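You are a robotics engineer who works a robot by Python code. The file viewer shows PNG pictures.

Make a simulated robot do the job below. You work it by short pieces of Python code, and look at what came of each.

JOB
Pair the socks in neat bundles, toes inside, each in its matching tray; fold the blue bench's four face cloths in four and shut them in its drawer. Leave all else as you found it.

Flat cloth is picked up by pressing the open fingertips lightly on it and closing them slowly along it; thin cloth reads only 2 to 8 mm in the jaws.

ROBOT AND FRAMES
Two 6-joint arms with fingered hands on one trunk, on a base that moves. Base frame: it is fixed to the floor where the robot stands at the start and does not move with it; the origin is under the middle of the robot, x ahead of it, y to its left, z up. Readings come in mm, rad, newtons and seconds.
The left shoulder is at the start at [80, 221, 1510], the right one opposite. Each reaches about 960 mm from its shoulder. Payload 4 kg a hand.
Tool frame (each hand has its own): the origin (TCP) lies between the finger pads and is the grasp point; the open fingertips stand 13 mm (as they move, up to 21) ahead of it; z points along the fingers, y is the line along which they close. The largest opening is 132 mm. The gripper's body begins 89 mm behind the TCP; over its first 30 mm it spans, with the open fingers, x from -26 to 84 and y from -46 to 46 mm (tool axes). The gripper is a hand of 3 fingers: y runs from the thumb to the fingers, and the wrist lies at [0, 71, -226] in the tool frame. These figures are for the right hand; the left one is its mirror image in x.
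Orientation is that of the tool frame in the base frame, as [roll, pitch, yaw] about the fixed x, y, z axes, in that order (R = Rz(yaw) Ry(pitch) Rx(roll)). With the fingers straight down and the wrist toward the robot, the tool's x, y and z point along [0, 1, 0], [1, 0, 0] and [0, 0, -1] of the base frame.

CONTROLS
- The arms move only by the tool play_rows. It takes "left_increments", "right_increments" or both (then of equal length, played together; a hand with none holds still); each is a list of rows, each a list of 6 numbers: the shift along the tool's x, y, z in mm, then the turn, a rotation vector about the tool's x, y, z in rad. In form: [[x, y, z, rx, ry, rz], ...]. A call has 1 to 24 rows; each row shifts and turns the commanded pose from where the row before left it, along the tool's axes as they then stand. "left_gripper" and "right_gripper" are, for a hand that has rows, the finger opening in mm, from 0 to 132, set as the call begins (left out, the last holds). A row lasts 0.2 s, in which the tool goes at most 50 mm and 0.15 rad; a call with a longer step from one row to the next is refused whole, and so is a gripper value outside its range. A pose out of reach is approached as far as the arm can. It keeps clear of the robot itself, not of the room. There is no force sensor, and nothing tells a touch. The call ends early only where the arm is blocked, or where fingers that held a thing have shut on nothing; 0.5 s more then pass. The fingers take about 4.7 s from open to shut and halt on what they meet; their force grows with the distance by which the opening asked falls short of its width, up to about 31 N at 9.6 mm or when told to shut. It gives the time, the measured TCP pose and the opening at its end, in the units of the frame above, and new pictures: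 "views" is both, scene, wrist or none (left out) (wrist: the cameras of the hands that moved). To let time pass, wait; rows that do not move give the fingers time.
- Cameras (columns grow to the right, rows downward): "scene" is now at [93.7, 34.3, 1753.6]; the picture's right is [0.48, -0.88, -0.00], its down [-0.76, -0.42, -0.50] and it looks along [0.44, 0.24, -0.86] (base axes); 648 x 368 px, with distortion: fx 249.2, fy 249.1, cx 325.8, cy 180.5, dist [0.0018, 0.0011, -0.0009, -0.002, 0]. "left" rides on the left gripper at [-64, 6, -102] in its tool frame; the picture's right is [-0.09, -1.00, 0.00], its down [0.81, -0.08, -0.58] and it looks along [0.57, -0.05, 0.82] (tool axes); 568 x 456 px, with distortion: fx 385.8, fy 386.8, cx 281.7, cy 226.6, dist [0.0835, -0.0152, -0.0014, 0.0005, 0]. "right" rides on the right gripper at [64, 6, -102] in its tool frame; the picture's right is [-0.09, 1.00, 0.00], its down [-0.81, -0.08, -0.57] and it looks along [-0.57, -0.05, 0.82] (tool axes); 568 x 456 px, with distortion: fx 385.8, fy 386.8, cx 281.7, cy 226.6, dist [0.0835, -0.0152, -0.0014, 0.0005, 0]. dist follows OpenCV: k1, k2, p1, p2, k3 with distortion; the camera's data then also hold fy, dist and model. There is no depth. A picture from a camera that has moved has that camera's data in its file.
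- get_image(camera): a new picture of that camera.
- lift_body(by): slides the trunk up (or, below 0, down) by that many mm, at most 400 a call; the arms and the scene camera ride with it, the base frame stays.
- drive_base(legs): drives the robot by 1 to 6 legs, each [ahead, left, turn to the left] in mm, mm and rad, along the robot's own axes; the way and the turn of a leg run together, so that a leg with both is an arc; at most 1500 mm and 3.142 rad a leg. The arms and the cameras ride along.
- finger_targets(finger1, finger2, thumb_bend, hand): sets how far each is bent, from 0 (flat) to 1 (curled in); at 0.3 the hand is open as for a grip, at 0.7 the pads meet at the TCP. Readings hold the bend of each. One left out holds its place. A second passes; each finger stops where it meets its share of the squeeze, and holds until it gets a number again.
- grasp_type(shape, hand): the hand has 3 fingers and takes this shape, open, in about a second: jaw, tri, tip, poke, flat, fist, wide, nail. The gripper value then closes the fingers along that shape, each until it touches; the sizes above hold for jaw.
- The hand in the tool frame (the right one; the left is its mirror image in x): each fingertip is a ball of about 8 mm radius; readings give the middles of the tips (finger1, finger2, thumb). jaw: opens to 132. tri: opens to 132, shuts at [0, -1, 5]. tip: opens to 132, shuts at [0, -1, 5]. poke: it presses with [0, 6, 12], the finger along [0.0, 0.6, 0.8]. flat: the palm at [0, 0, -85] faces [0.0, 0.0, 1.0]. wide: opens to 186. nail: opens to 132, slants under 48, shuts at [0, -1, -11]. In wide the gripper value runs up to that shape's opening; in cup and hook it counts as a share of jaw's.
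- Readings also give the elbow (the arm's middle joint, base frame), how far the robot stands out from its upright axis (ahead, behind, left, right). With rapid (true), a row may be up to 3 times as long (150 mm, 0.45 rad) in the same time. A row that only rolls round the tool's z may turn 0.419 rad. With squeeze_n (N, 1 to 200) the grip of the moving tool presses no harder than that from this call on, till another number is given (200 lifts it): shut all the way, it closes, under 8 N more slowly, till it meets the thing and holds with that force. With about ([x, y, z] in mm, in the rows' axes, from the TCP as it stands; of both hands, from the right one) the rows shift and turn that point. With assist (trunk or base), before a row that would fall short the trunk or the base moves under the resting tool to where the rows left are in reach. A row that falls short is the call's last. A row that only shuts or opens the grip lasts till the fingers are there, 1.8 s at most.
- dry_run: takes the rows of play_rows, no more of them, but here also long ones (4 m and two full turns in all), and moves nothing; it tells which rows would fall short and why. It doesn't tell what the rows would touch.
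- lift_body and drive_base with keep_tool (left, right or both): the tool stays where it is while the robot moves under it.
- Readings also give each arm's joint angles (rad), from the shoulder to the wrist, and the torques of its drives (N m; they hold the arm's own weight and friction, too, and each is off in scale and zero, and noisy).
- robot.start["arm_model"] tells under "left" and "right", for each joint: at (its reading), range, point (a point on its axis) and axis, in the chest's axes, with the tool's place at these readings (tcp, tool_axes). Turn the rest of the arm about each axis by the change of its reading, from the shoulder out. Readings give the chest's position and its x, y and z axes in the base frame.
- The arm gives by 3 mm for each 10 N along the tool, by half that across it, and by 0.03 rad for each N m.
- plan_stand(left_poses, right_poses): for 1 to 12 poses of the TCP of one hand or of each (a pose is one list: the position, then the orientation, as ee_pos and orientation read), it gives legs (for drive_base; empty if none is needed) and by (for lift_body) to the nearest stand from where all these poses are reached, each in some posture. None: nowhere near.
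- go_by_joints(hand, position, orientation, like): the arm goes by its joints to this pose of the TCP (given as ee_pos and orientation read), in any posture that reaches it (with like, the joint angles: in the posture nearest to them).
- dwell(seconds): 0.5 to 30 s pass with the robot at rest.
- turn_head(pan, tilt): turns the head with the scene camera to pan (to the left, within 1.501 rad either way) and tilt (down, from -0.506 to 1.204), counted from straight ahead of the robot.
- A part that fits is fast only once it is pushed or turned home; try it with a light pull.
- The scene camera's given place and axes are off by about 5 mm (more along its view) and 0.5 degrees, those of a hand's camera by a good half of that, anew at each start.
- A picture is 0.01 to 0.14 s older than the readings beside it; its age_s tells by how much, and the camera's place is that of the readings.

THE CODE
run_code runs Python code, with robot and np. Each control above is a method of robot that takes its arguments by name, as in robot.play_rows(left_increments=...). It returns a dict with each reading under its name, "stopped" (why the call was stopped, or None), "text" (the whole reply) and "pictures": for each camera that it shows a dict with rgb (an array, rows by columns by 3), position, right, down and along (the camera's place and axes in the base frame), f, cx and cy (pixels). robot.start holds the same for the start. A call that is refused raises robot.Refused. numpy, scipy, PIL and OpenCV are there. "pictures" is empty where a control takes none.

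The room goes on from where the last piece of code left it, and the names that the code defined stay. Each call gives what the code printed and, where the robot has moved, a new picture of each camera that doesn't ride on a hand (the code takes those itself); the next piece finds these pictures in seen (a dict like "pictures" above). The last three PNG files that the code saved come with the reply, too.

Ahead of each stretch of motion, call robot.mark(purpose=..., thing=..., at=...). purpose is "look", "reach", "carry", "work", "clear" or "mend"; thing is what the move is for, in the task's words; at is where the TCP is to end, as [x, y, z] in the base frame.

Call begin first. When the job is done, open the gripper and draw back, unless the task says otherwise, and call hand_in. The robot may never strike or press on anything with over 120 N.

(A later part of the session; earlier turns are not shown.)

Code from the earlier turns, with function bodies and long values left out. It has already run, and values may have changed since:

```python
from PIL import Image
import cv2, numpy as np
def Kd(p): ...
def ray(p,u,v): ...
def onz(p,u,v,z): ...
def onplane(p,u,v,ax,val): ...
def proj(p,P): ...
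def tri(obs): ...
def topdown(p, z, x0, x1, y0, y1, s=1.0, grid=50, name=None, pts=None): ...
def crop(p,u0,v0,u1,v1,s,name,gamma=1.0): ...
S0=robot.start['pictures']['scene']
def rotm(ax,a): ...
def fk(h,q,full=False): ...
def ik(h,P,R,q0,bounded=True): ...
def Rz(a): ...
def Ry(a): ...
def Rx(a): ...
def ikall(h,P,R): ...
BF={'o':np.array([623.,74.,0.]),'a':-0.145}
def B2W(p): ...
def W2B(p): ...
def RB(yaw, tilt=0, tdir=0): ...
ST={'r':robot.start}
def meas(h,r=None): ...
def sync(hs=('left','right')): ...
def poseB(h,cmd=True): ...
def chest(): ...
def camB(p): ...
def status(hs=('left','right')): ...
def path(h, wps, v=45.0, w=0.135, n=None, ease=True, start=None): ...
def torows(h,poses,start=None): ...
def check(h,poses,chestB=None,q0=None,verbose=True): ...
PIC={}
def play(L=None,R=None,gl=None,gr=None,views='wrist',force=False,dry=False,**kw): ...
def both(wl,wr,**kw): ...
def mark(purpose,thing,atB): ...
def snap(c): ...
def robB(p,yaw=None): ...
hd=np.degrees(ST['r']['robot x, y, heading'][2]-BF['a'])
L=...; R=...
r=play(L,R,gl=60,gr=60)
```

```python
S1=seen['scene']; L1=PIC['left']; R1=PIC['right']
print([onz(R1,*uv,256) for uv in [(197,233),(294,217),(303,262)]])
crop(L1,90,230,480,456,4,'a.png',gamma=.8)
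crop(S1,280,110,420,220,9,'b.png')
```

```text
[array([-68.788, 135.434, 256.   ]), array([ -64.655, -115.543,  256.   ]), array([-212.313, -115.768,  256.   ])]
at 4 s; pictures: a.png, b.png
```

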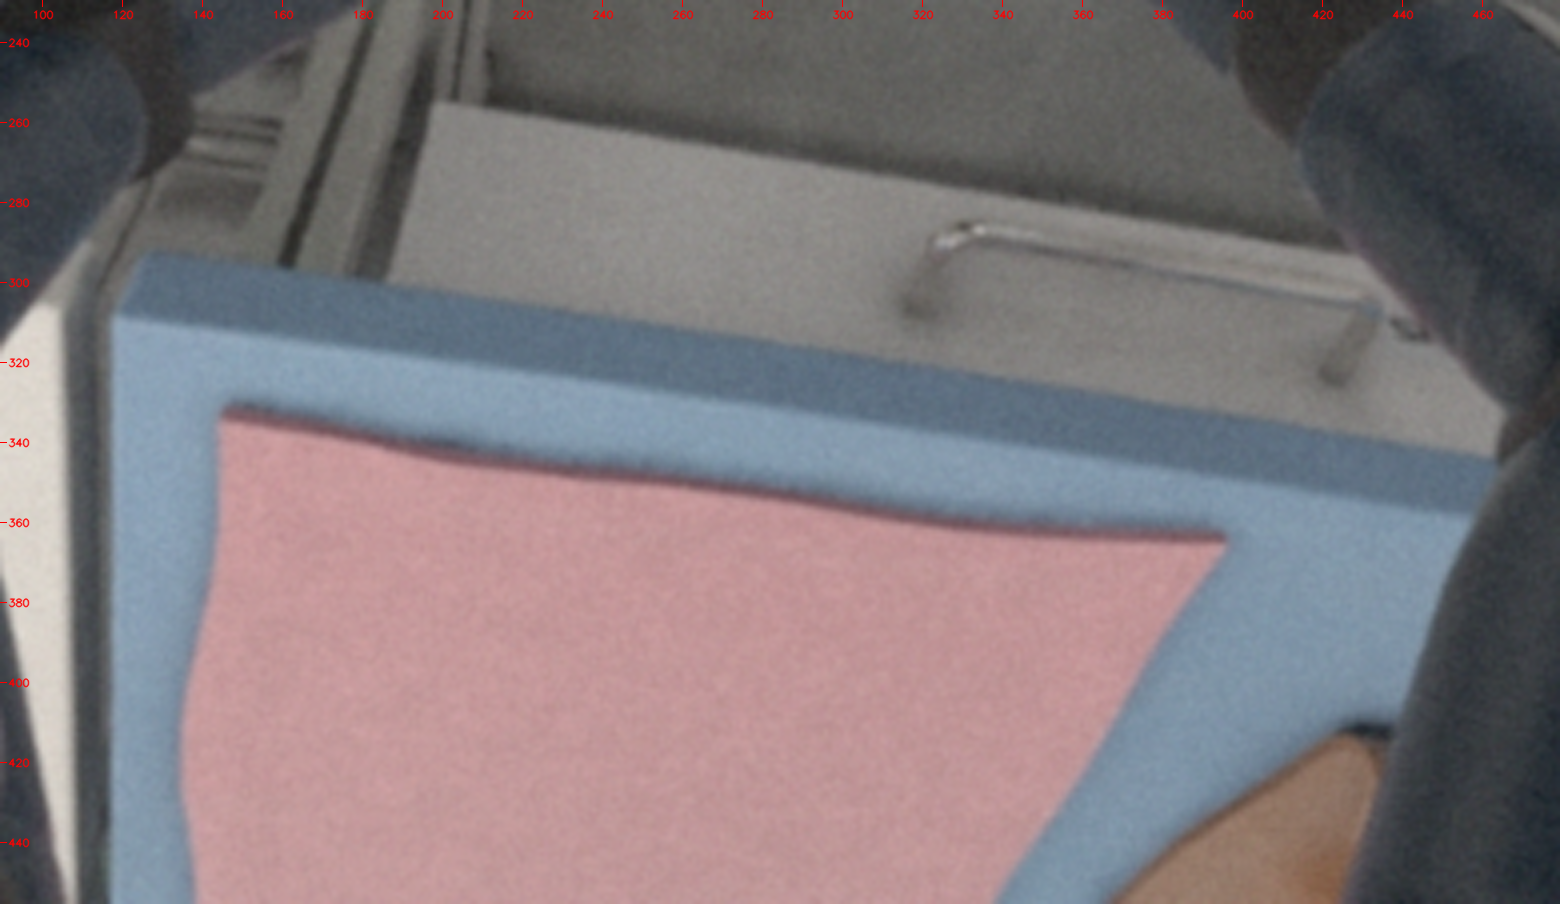

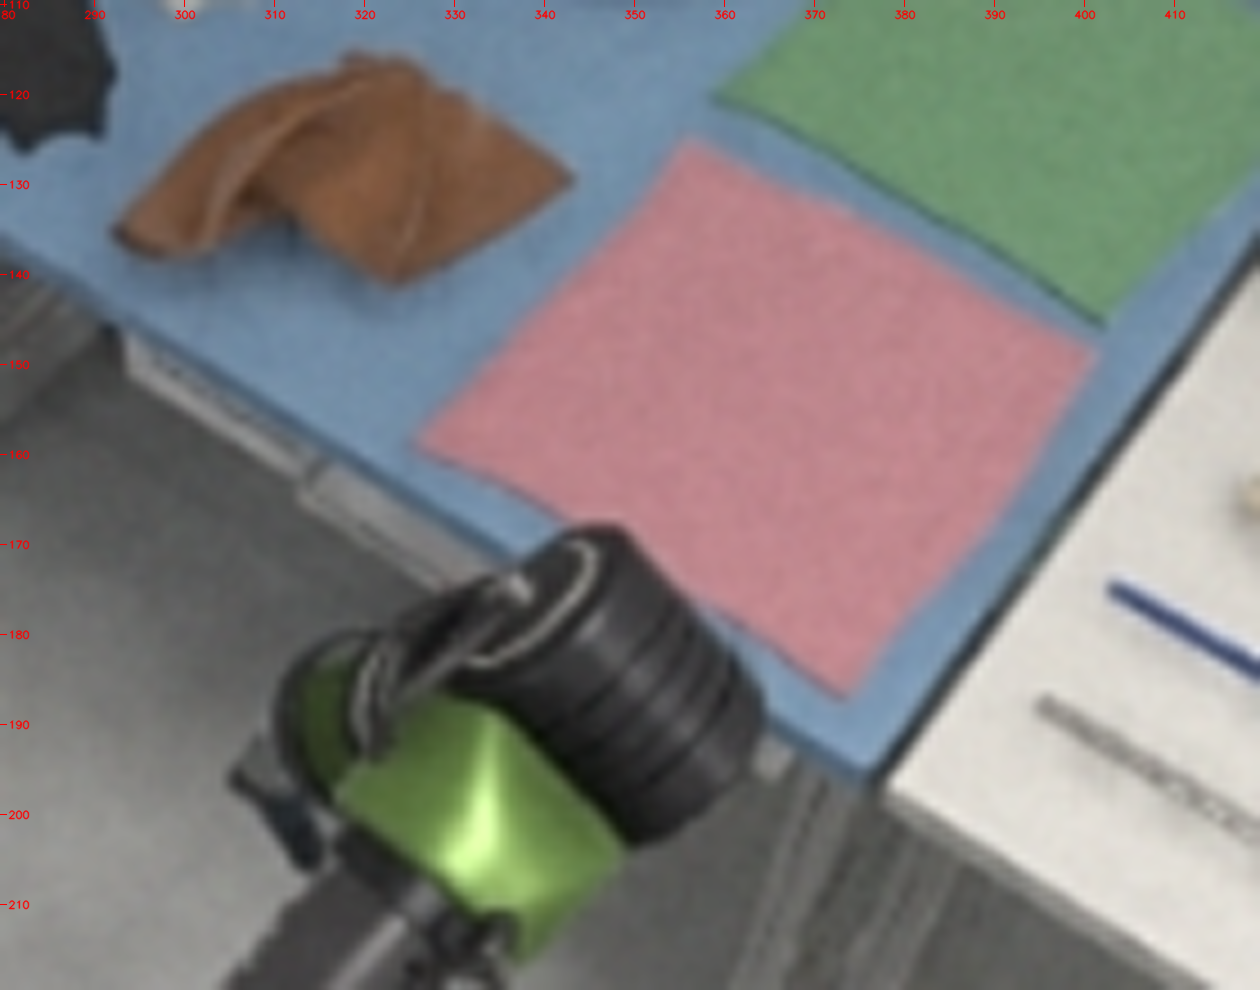

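```python
for a,b in [((144.5,334.5),(373.6,187)),((396.5,365),(325.5,158.5)),((117.5,309),(376.3,194.5))]:
    X,e=tri([(L1,*a),(S1,*b)]); print(X,e,W2B(X))
X,e=tri([(L1,433,305),(S1,313,164.5)]); print('handle L',X,e,W2B(X))
X,e=tri([(L1,328,287),(S0,335,177.5)]); print('handle R',X,e,W2B(X))
X,e=tri([(L1,198,255),(S0,365.5,195.5)]); print('front corner',X,e,W2B(X))
```

```text
[646.401 100.074 805.504] [array([0.8, 0.8]), array([0.1, 0.2])] [ 19.387  29.182 805.504]
[687.983 359.942 791.952] [array([ 1.3, -0. ]), array([0.3, 0.1])] [ 22.985 292.331 791.952]
[622.472  75.861 797.463] [array([0.8, 1.1]), array([0.1, 0.3])] [ -0.791   1.765 797.463]
handle L [678.348 425.795 707.421] [array([ 1.7, -0.5]), array([ 0.4, -0. ])] [  3.935 356.1   707.421]
handle R [663.158 292.382 706.486] [array([2.4, 0.6]), array([0.5, 0.3])] [  8.182 221.893 706.486]
front corner [665.774 125.526 662.293] [array([1.5, 1.9]), array([0.2, 0.6])] [ 34.88   57.166 662.293]
at 4 s; pictures: none, as the robot has not moved
```

```python
def baseB():
    x,y,a=ST['r']['robot x, y, heading']; p=W2B([x,y,0]); return p[0],p[1],a-BF['a']
def leg_to(x,y,a,frm=None):
    x0,y0,a0=frm or baseB(); th=a-a0
    d=Rz(-a0-th/2)@np.array([x-x0,y-y0,0]); s=np.sinc(th/2/np.pi)
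    return [float(d[0]/s),float(d[1]/s),float(th)]
def after(r):
    ST['r']=r; sync()
    for c,pp in r['pictures'].items(): PIC[c]=pp
    print('base',np.round(baseB(),3)); status()
lg=leg_to(-185,540,0); print(lg)
mark('reach','socks',(215,750,950))
after(robot.drive_base(legs=[lg]))
S2=PIC['scene']; crop(S2,0,0,648,368,3,'a.png')
Image.fromarray(np.hstack([snap('left')['rgb'],snap('right')['rgb']])).save('b.png')
```

```text
[469.9864745258817, 671.2302885741258, -0.143]
base [-189.834  538.724   -0.002]
left B [211.6 749.6 949.9] meas-cmd [0. 0. 0.] rot err [0. 0. 0.] open 59.2 q [-0.26 -0.13  0.    1.94 -0.73 -1.92 -1.54]
right B [211.1 369.3 950.5] meas-cmd [0. 0. 0.] rot err [0. 0. 0.] open 59.8 q [ 0.07 -0.18  0.    1.98  0.71 -1.74  1.74]
t 8.7 stopped None chestB [-186.  541. 1510.] head -0.002
at 9 s; pictures: scene, a.png, b.png
```

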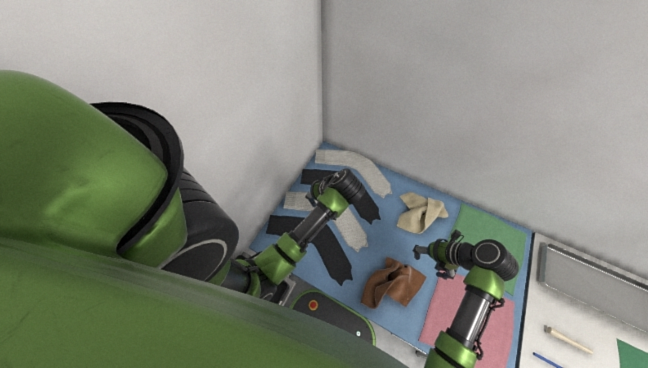

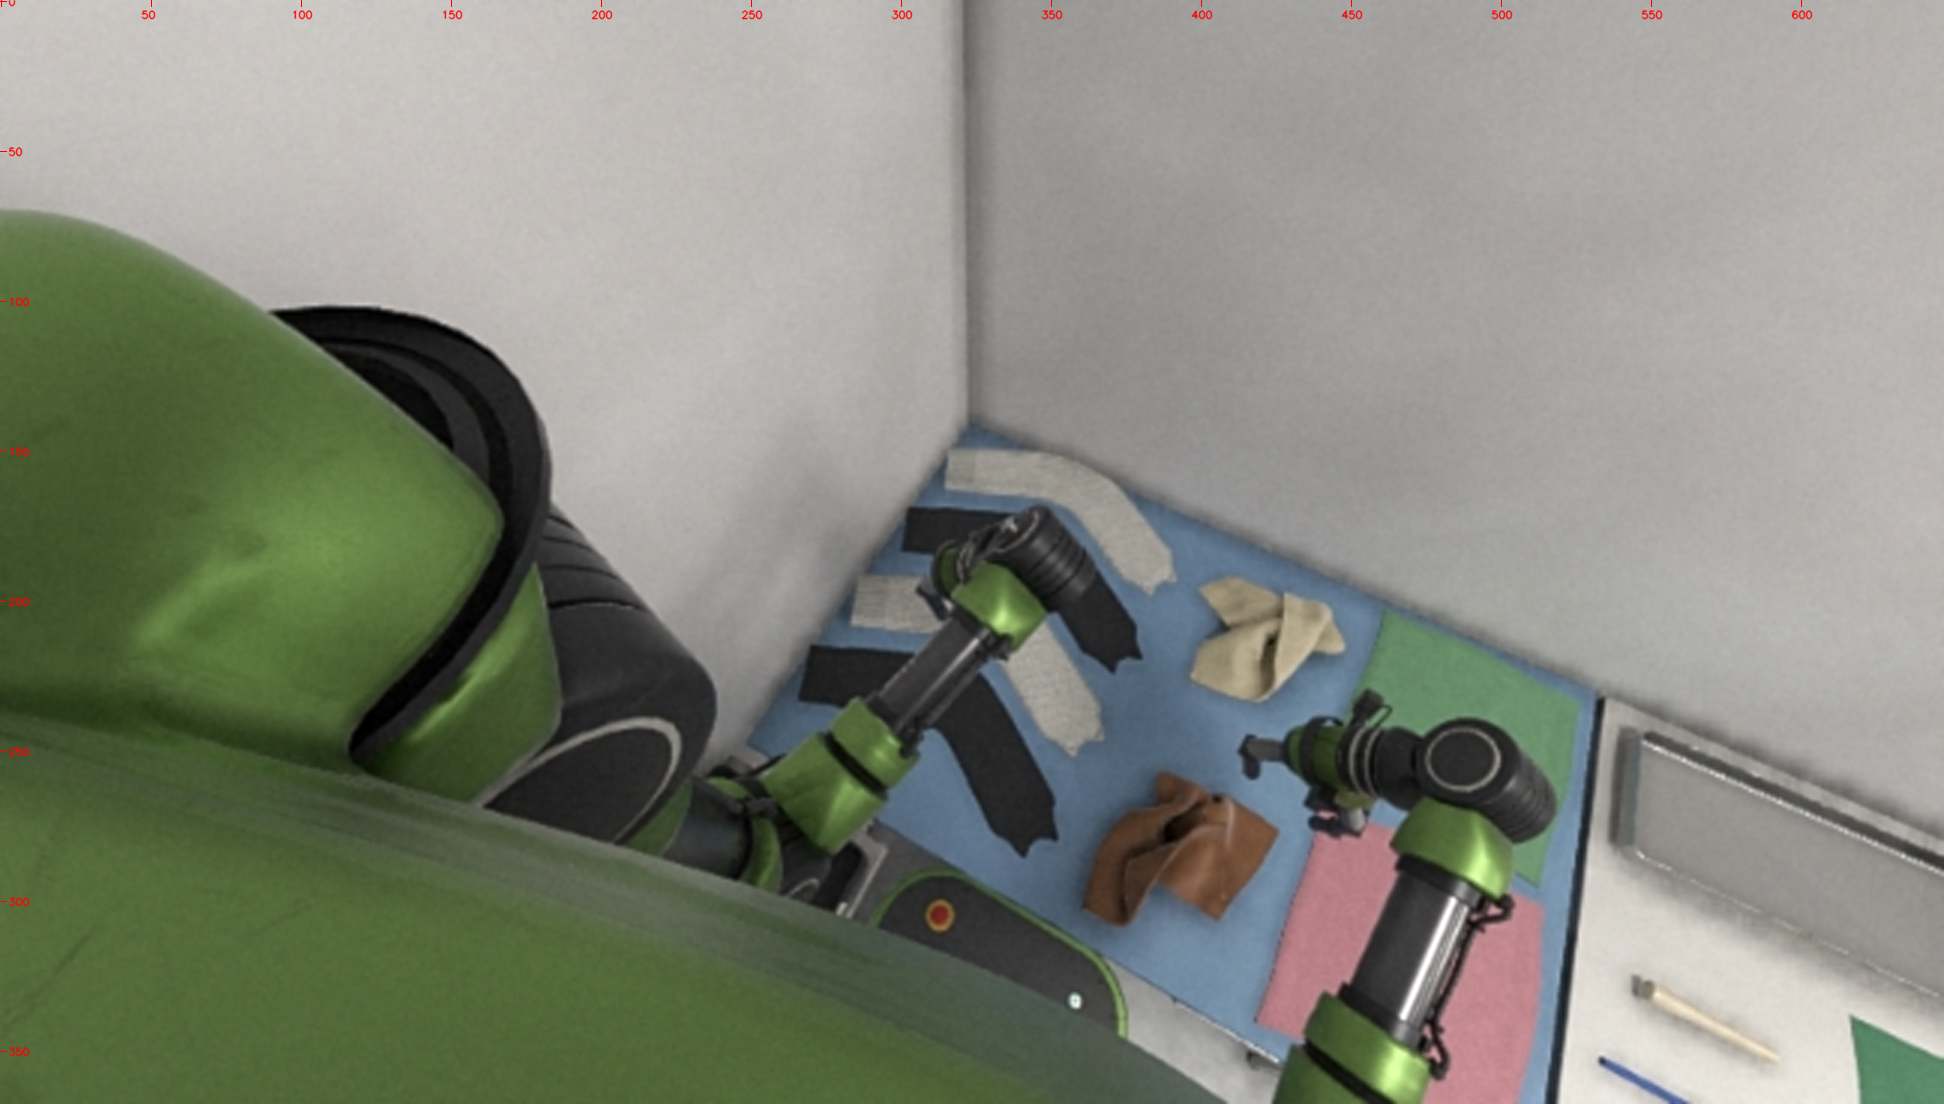

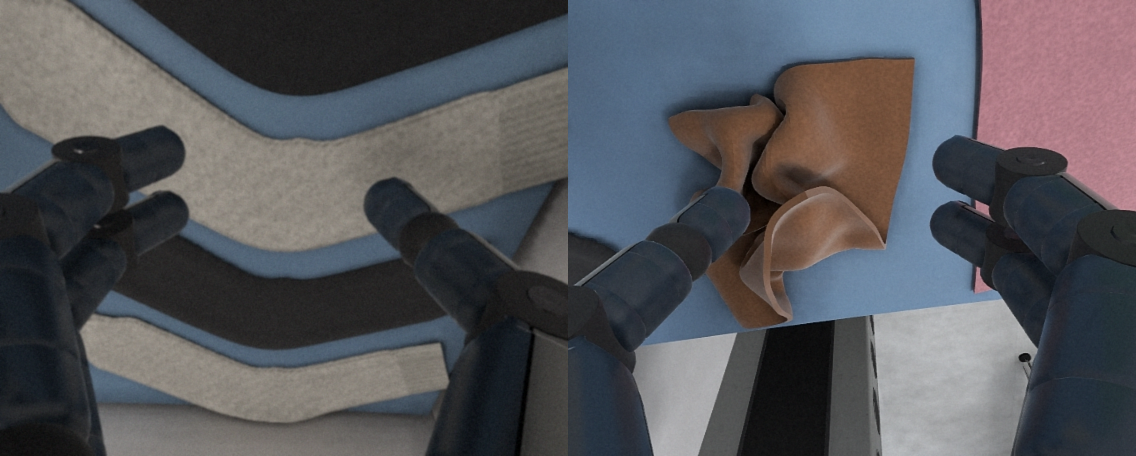

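```python
s0=camB(S0); s2=camB(S2); l1=camB(L1); l2=camB(PIC['left']); r2=camB(PIC['right'])
crop(r2,60,20,450,340,4,'a.png',gamma=.8)
crop(s2,250,135,470,320,7,'b.png',gamma=.8)
crop(l2,0,0,568,456,3,'c.png',gamma=.7)
```

```text
at 9 s; pictures: a.png, b.png, c.png
```

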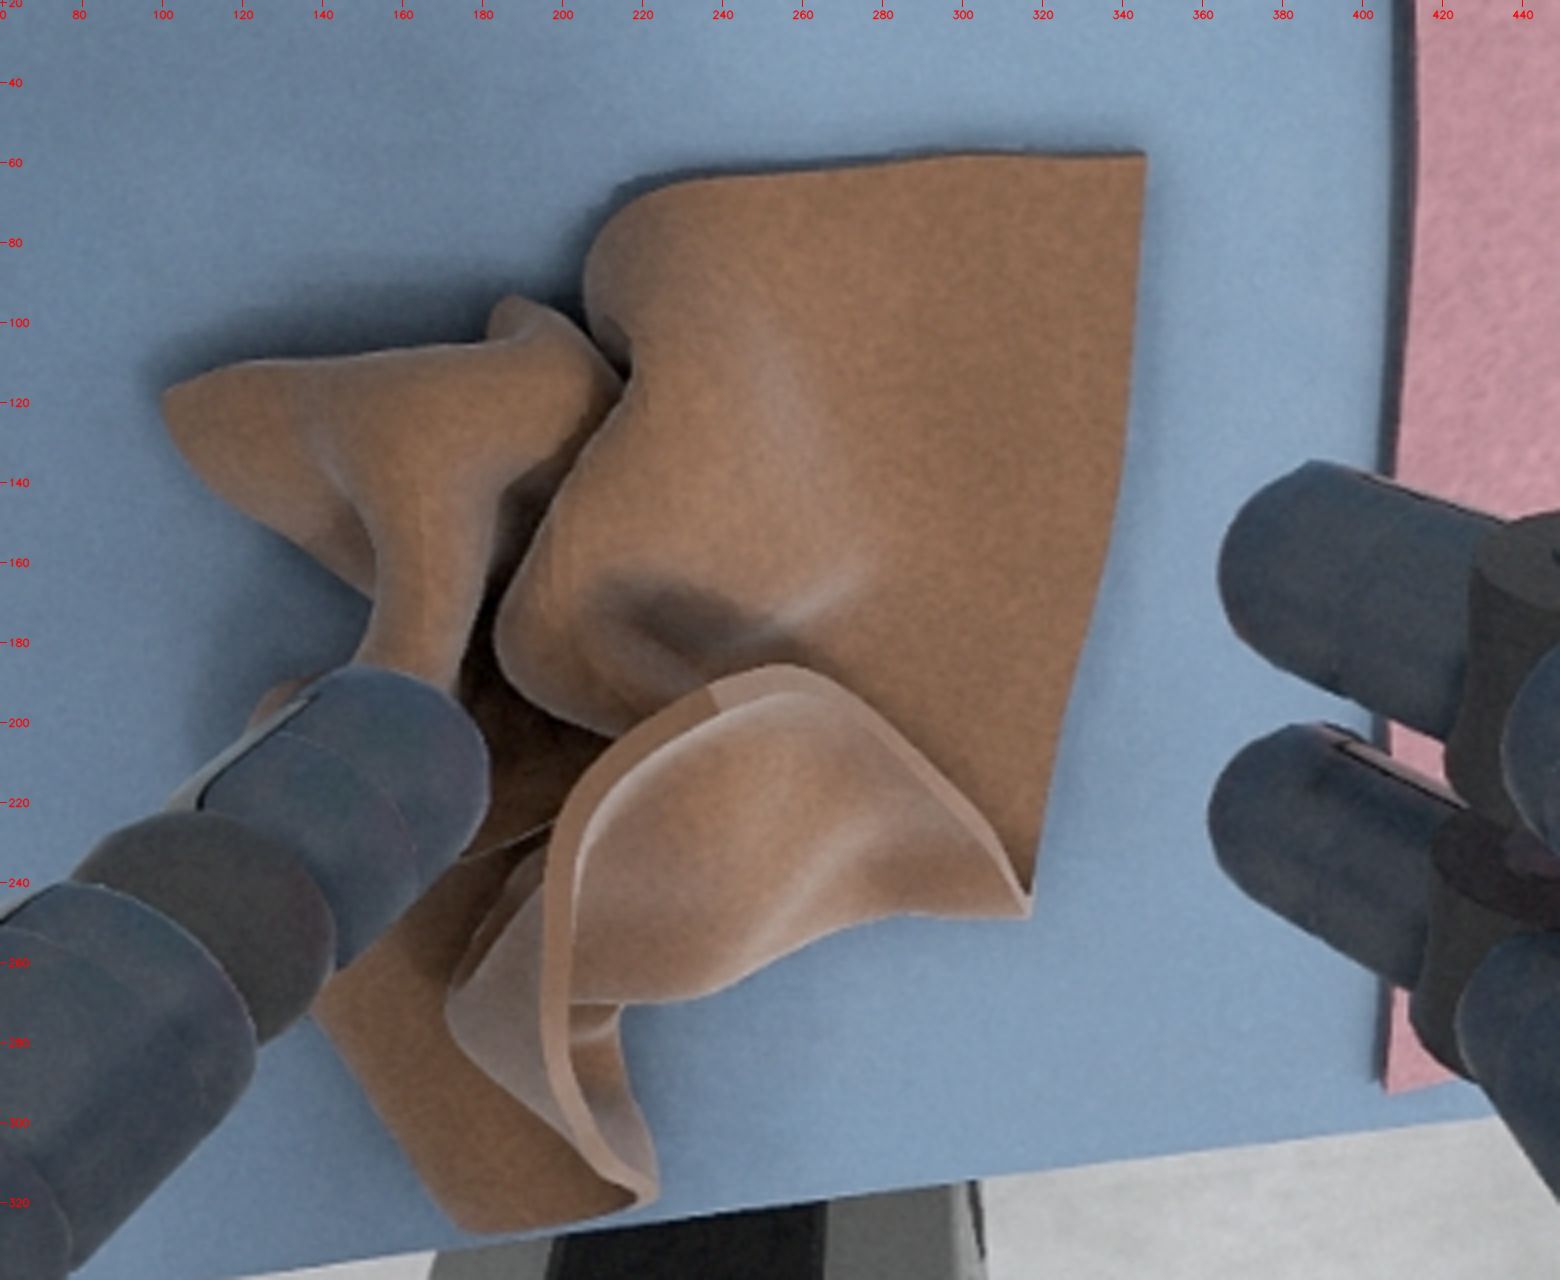

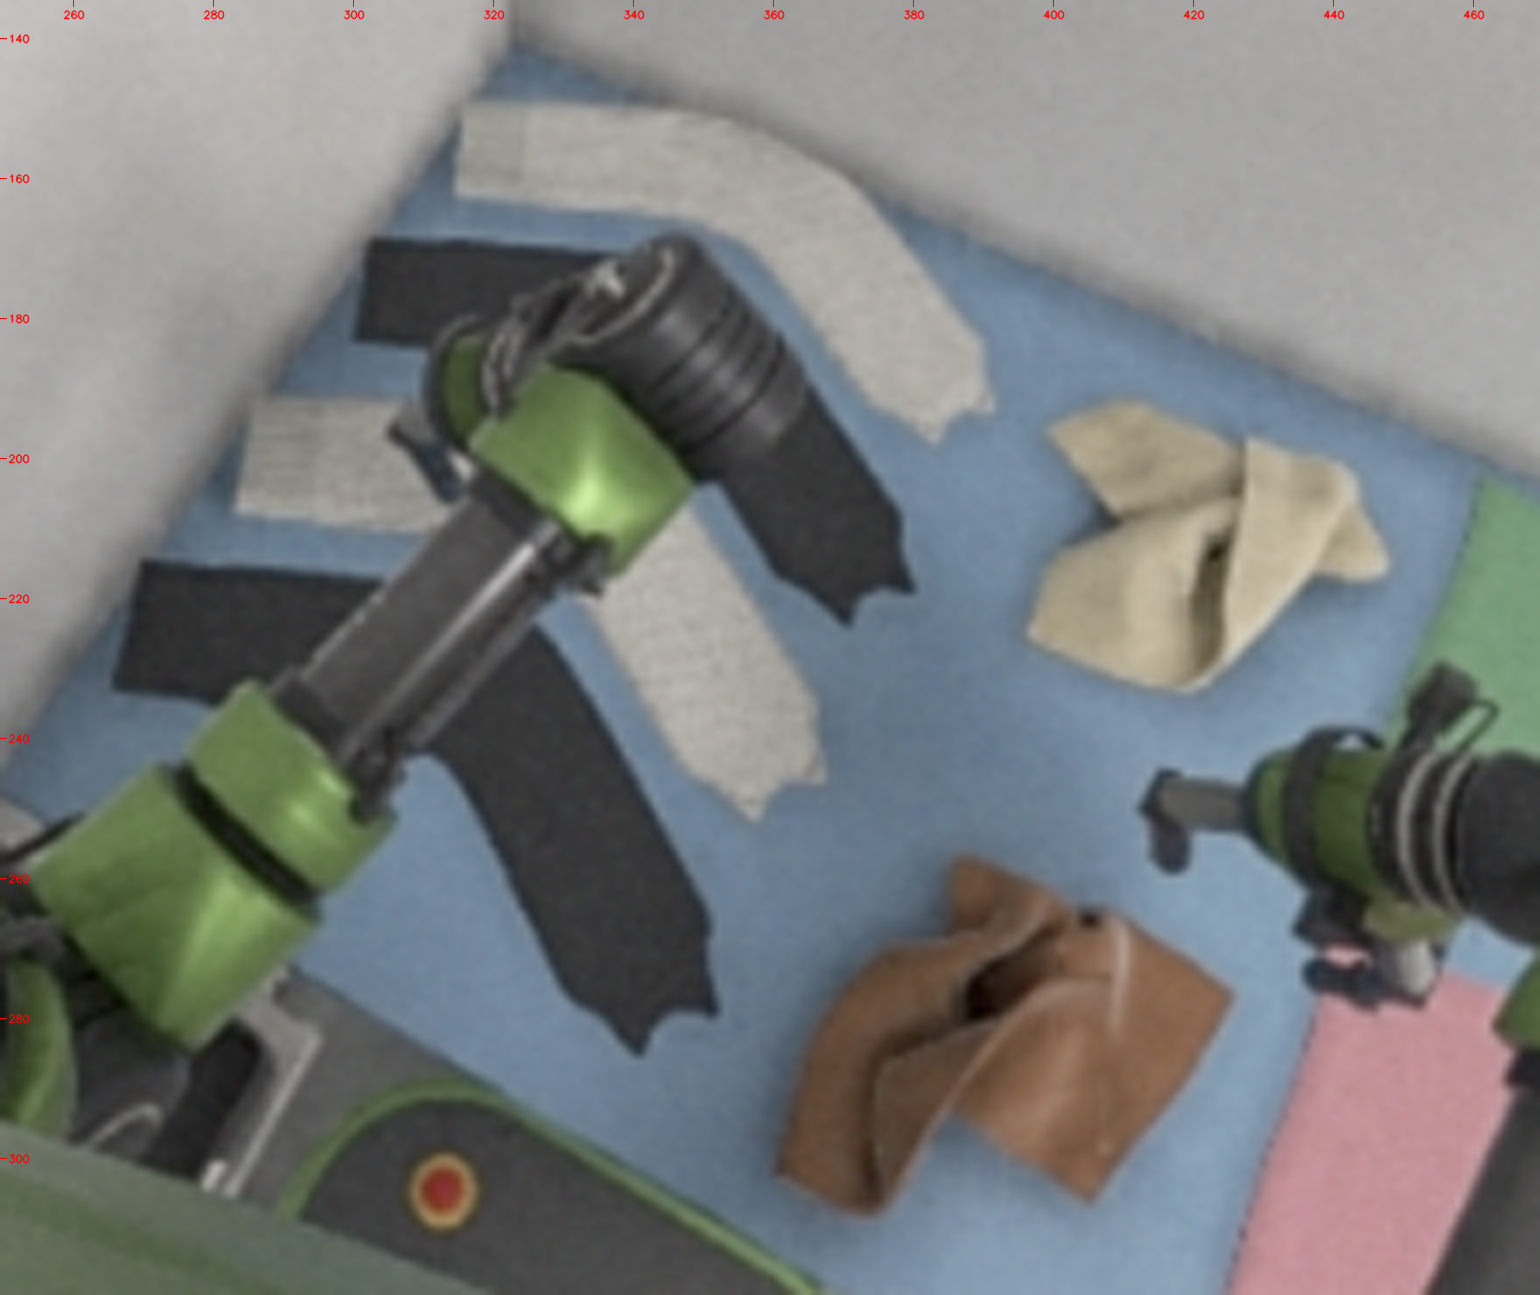

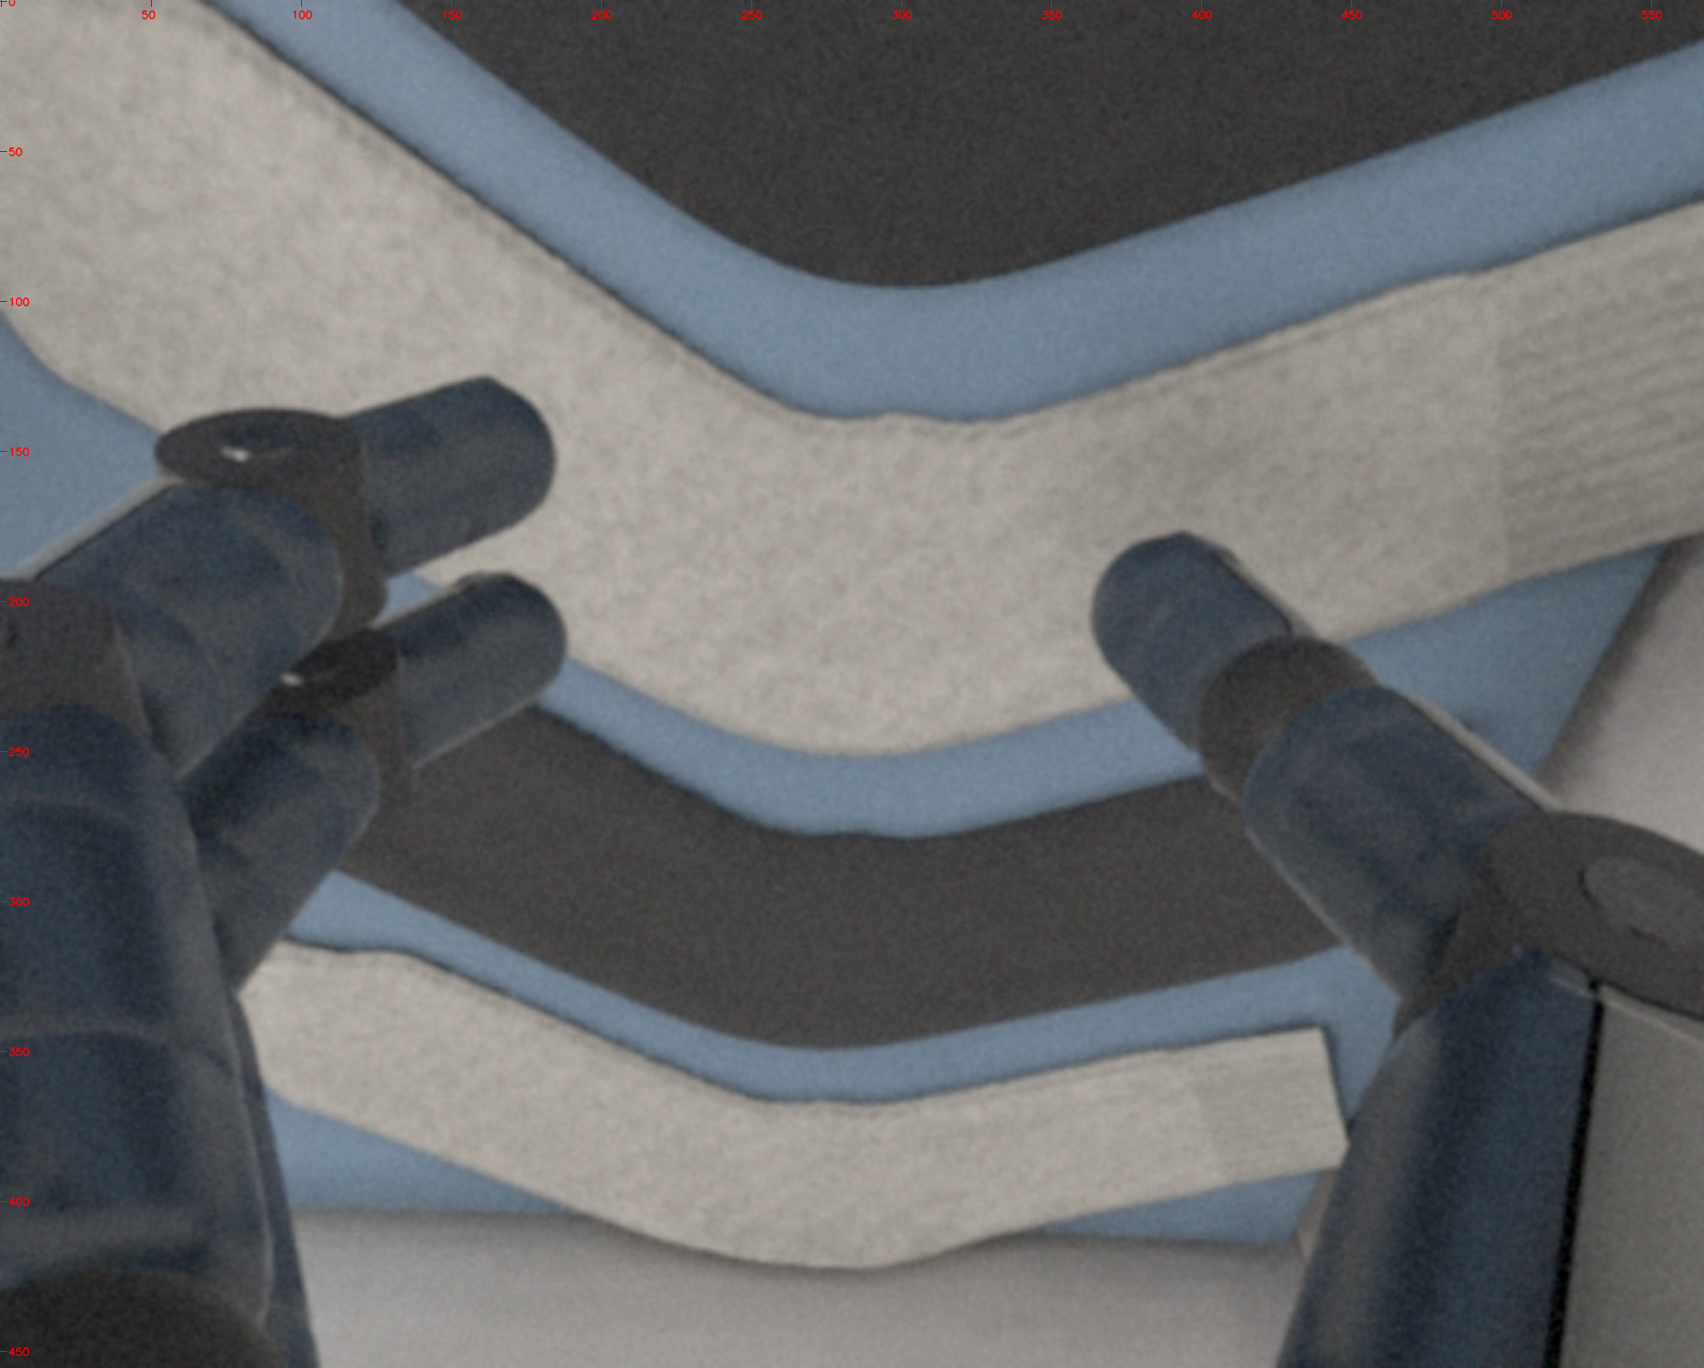

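```python
print('pink nearL',tri([(l1,396.5,365),(r2,406.3,292.5)]))
print('pink nearL',tri([(l1,396.5,365),(r2,406.3,292.5),(s0,325.5,158.5),(s2,418.2,340)]))
print('brown',tri([(r2,345.5,58.3),(s2,425.7,276.5),(s0,343.5,129.3)]))
print('white cuff',tri([(l2,440.5,342),(s2,314.3,162.3)]))
print('toe',tri([(s0,283,126.5),(s2,341,285.5)]))
print('cuff',tri([(s0,238.3,93.7),(s2,265.5,233)]))
a=topdown(s2,802,-60,620,300,1000,s=1.3,grid=50); b=topdown(l2,802,-60,620,300,1000,s=1.3,grid=50); c=topdown(r2,802,-60,620,300,1000,s=1.3,grid=50)
Image.fromarray(np.hstack([a,b])).save('a.png')
```

```text
pink nearL (array([ 11.04 , 288.412, 801.307]), [array([4.6, 0.3]), array([ 4.3, -2.7])])
pink nearL (array([ 12.903, 289.773, 801.8  ]), [array([5.2, 2. ]), array([ 2.9, -3.6]), array([-0.5,  0.6]), array([ 1. , -0.2])])
brown (array([213.793, 328.026, 798.305]), [array([ 1.1, -0.7]), array([ 0.5, -0.3]), array([-0.5,  0.2])])
white cuff (array([455.16 , 935.133, 792.434]), [array([ 2. , -0.4]), array([0.4, 0. ])])
toe (array([ 41.331, 582.622, 800.413]), [array([-0.9,  0.3]), array([ 1.2, -0.7])])
cuff (array([ 66.94 , 927.902, 810.909]), [array([-0.6,  0.1]), array([ 0.8, -0.4])])
at 9 s; pictures: a.png
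```

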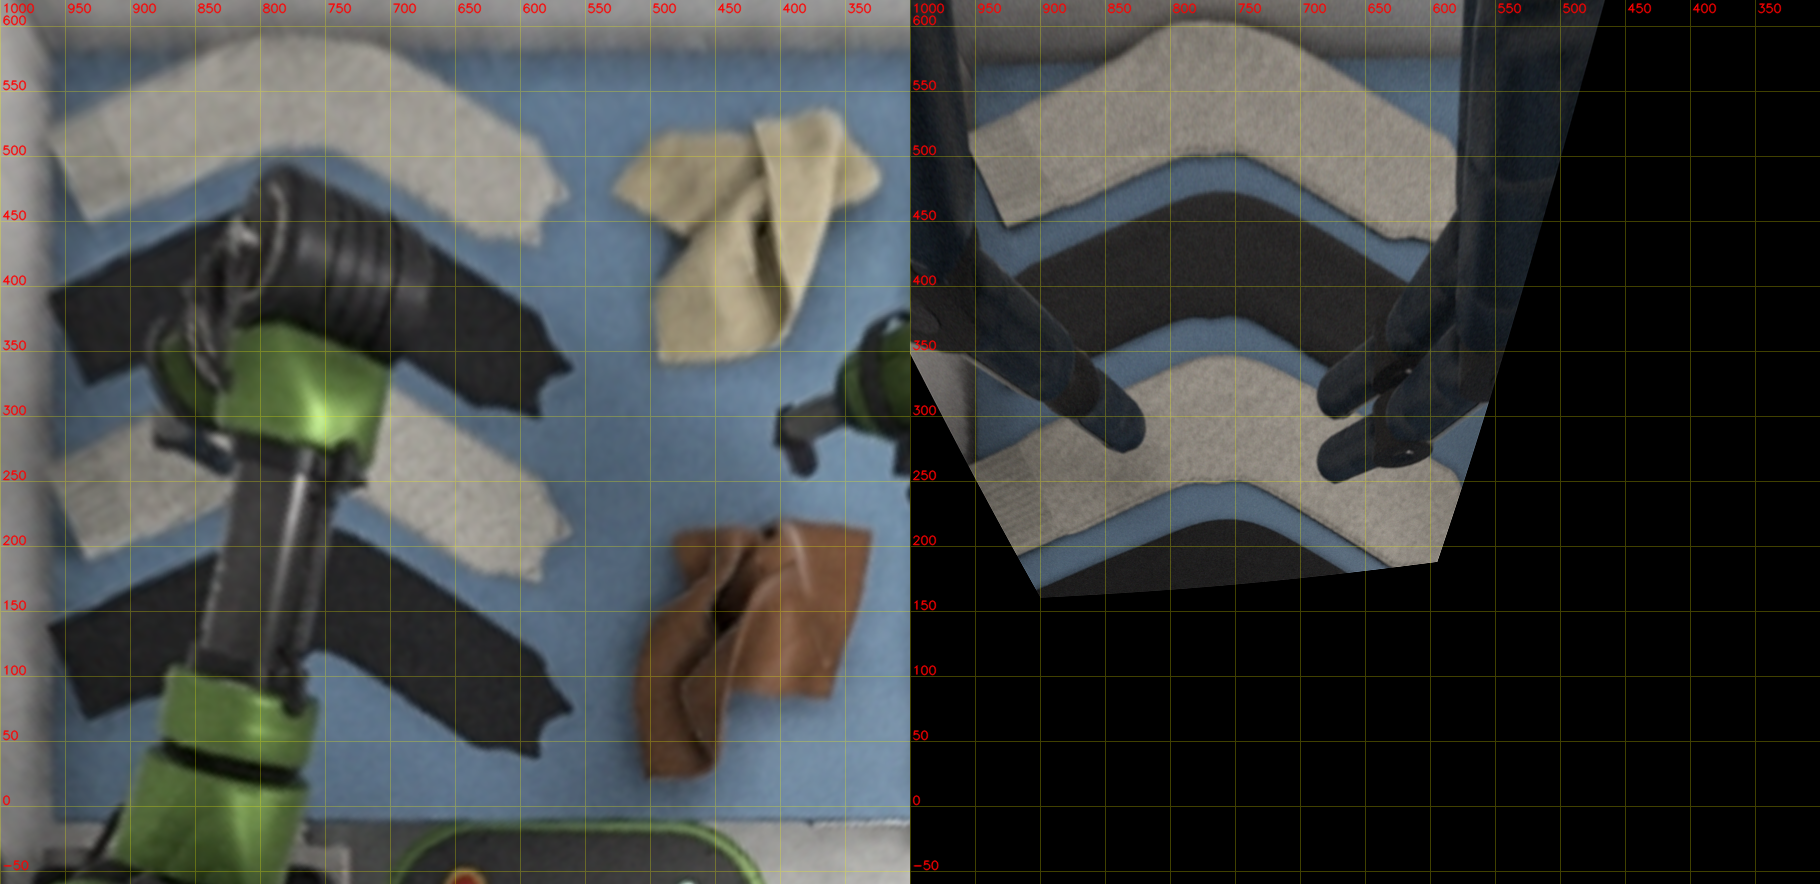

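```python
def camT(p,h):
    P,R=meas(h); q=dict(p); q['position']=R.T@(np.array(p['position'])-P)
    for k in ('right','down','along'): q[k]=R.T@np.array(p[k])
    return q
rt=camT(PIC['right'],'right'); lt=camT(PIC['left'],'left')
print(rt['position'],rt['along'],lt['position'])
# side view of the thumb: remap onto the tool plane x=0
ys=np.arange(-110,110,.2); zs=np.arange(-110,30,.2); Y,Z=np.meshgrid(ys,zs)
uv=proj(rt,np.stack([np.zeros(Y.size),Y.ravel(),Z.ravel()],1)).astype(np.float32)
im=cv2.remap(rt['rgb'],uv[:,0].reshape(Y.shape),uv[:,1].reshape(Y.shape),cv2.INTER_CUBIC)
for y in range(-100,101,20): cv2.line(im,(int((y+110)*5),0),(int((y+110)*5),700),(255,255,0),1); cv2.putText(im,str(y),(int((y+110)*5)+2,12),0,.4,(255,0,0))
for z in range(-100,30,20): cv2.line(im,(0,int((z+110)*5)),(1100,int((z+110)*5)),(255,255,0),1); cv2.putText(im,str(z),(2,int((z+110)*5)-2),0,.4,(255,0,0))
Image.fromarray(im).save('a.png')
print(ST['r']['right_fingertips'],ST['r']['right_bend'])
print([onz(l2,*uv,799) for uv in [(555,181),(512,258),(432,412),(100,402),(350,411)]])
```

```text
[  63.651    5.944 -102.71 ] [-0.573 -0.05   0.818] [ -63.632    6.178 -102.432]
[[11.9, 37.1, 4.7], [-12.1, 37.5, 4.8], [0.1, -39.4, 3.5]] [0.52, 0.52, 0.52]
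[array([267.231, 951.078, 799.   ]), array([338.66 , 952.074, 799.   ]), array([568.541, 956.562, 799.   ]), array([580.882, 578.42 , 799.   ]), array([577.841, 862.871, 799.   ])]
at 9 s; pictures: a.png
```

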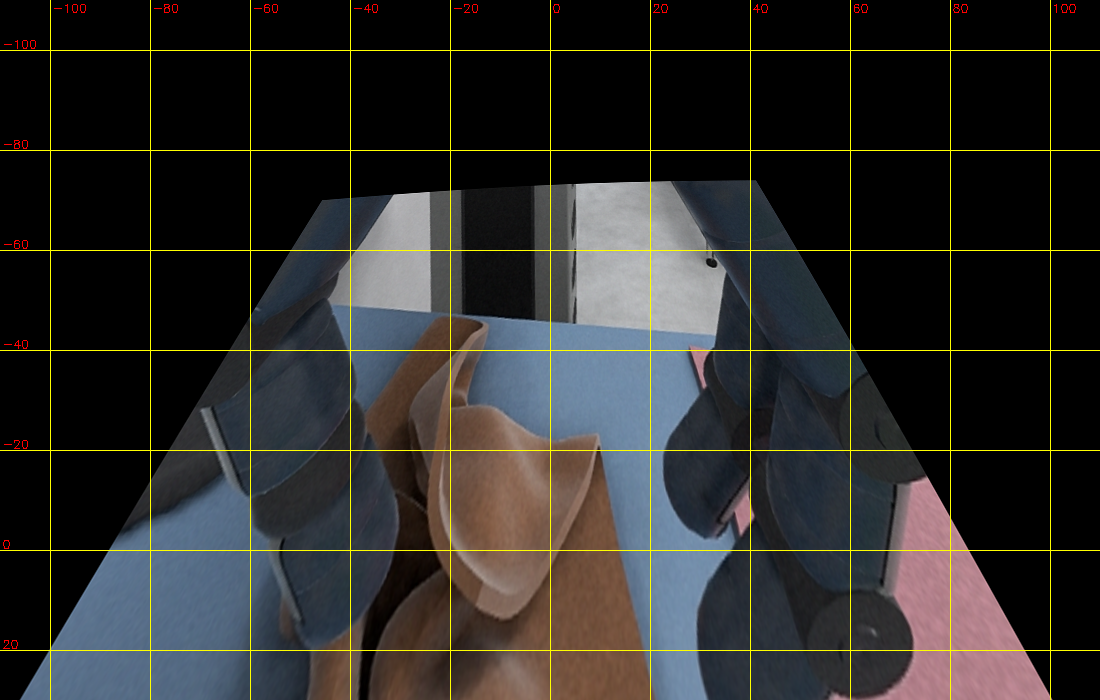

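```python
GL=np.array([388,875,0.]); GR=np.array([349,625,0.]); YL=-69; YR=-108
up=lambda p,z: np.array([p[0],p[1],z],float)
for cz in (1510,1420):
  for dx in (0,-257):
    for z in (812,900):
      print(cz,dx,z); check('left',[(up(GL,z)+[dx,-28,0],RB(YL))],chestB=(-186,541,cz,0)); check('right',[(up(GR,z)+[dx,28,0],RB(YR))],chestB=(-186,541,cz,0))
L,R=both([(up(GL,960)+[0,-8,0],RB(YL))],[(up(GR,960),RB(YR))])
play(L,R,dry=True)
print(robot.dry_run(left_increments=torows('left',L),right_increments=torows('right',R))['text'][:300])
```

```text
1510 0 812
 check left n 1 err 0.0 margin 0.55 (j5) jump 1.30 qend [ 0.04  0.53  0.    0.64 -0.66 -1.46 -1.07]
 check right n 1 err 0.0 margin 0.71 (j3) jump 1.24 qend [-0.55  0.47  0.    0.74  0.65 -0.76  2.05]
1510 0 900
 check left n 1 err 0.0 margin 0.27 (j5) jump 0.82 qend [ 0.04  0.4   0.    1.11 -0.66 -1.74 -1.28]
 check right n 1 err 0.0 margin 0.72 (j6) jump 0.81 qend [-0.55  0.37  0.    1.17  0.51 -1.03  2.28]
1510 -257 812
 check left n 1 err 0.0 margin 0.40 (j5) jump 0.33 qend [ 0.07 -0.27  0.    1.65 -0.66 -1.61 -1.23]
 check right n 1 err 0.0 margin 0.27 (j6) jump 1.05 qend [-0.98 -0.13  0.    1.53  0.26 -0.74  2.73]
1510 -257 900
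 check left n 1 err 0.0 margin 0.20 (j5) jump 0.33 qend [ 0.08 -0.31  0.    1.94 -0.69 -1.81 -1.39]
 check right n 1 err 0.0 margin 0.19 (j6) jump 1.07 qend [-0.98 -0.16  0.    1.82  0.21 -0.99  2.81]
1420 0 812
 check left n 1 err 0.0 margin 0.26 (j5) jump 0.82 qend [ 0.04  0.4   0.    1.12 -0.67 -1.74 -1.29]
 check right n 1 err 0.0 margin 0.71 (j6) jump 0.80 qend [-0.55  0.37  0.    1.18  0.51 -1.04  2.29]
1420 0 900
 check left n 1 err 0.0 margin 0.06 (j5) jump 0.55 qend [ 0.04  0.4   0.    1.39 -0.71 -1.95 -1.46]
 check right n 1 err 0.0 margin 0.58 (j6) jump 0.68 qend [-0.55  0.36  0.    1.44  0.45 -1.27  2.42]
1420 -257 812
 check left n 1 err 0.0 margin 0.20 (j5) jump 0.33 qend [ 0.08 -0.31  0.    1.95 -0.69 -1.81 -1.39]
 check right n 1 err 0.0 margin 0.19 (j6) jump 1.07 qend [-0.98 -0.16  0.    1.82  0.21 -0.99  2.81]
1420 -257 900
 check left n 1 err 0.3 margin 0.00 (j5) jump 0.33 qend [ 0.08 -0.29  0.    2.19 -0.75 -2.01 -1.57]
 check right n 1 err 0.0 margin 0.13 (j6) jump 1.13 qend [-0.98 -0.14  0.    2.06  0.19 -1.25  2.87]
 check left n 8 err 0.0 margin 0.10 (j5) jump 0.11 qend [ 0.08  0.4   0.    1.3  -0.7  -1.86 -1.43]
 check right n 8 err 0.0 margin 0.32 (j5) jump 0.11 qend [-0.5   0.32  0.    1.42  0.49 -1.23  2.34]
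every row is in reach
left fingertips at the last pose, as now bent (base frame): [[1128.0, 836.0, 956.0], [1152.0, 841.0, 956.0], [1123.0, 914.0, 957.0]]
right fingertips at the last pose, as now bent (base frame): [[1052.0, 603.0, 955.0], [1030.0, 613.0, 955.0], [1075.0, 677.0, 956.0]]
at 9 s; pictures: scene
```

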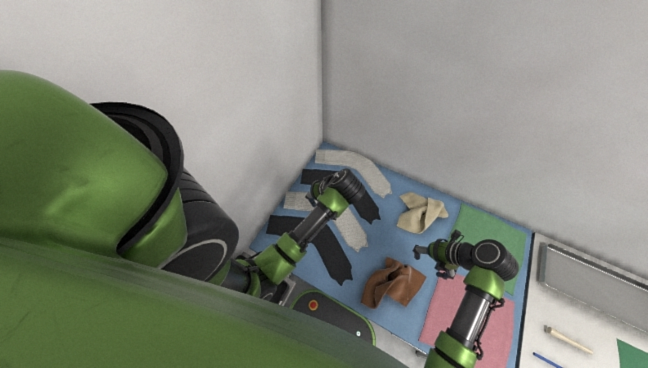

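```python
L,R=both([(up(GL,885)+[3,-10,0],RB(YL))],[(np.array([290,520,935.]),RB(-103)),(up(GR,885),RB(YR))])
mark('reach','far black sock',up(GL,812))
r=play(L,R)
l3=camB(PIC['left']); r3=camB(PIC['right'])
crop(l3,0,0,568,456,2,'a.png',gamma=.7); crop(r3,0,0,568,456,2,'b.png',gamma=.8)
```

```text
left B [390.6 864.6 885.6] meas-cmd [-0.4 -0.4  0.6] rot err [-0.002  0.001 -0.004] open 59.2 q [ 0.07  0.42  0.    1.06 -0.67 -1.68 -1.28]
right B [348.  625.2 885.2] meas-cmd [-1.   0.2  0.2] rot err [-0.003 -0.003  0.002] open 59.8 q [-0.5   0.32  0.    1.21  0.53 -1.04  2.23]
t 11.6 stopped None chestB [-185.  541. 1510.] head -0.002
at 12 s; pictures: scene, a.png, b.png
```

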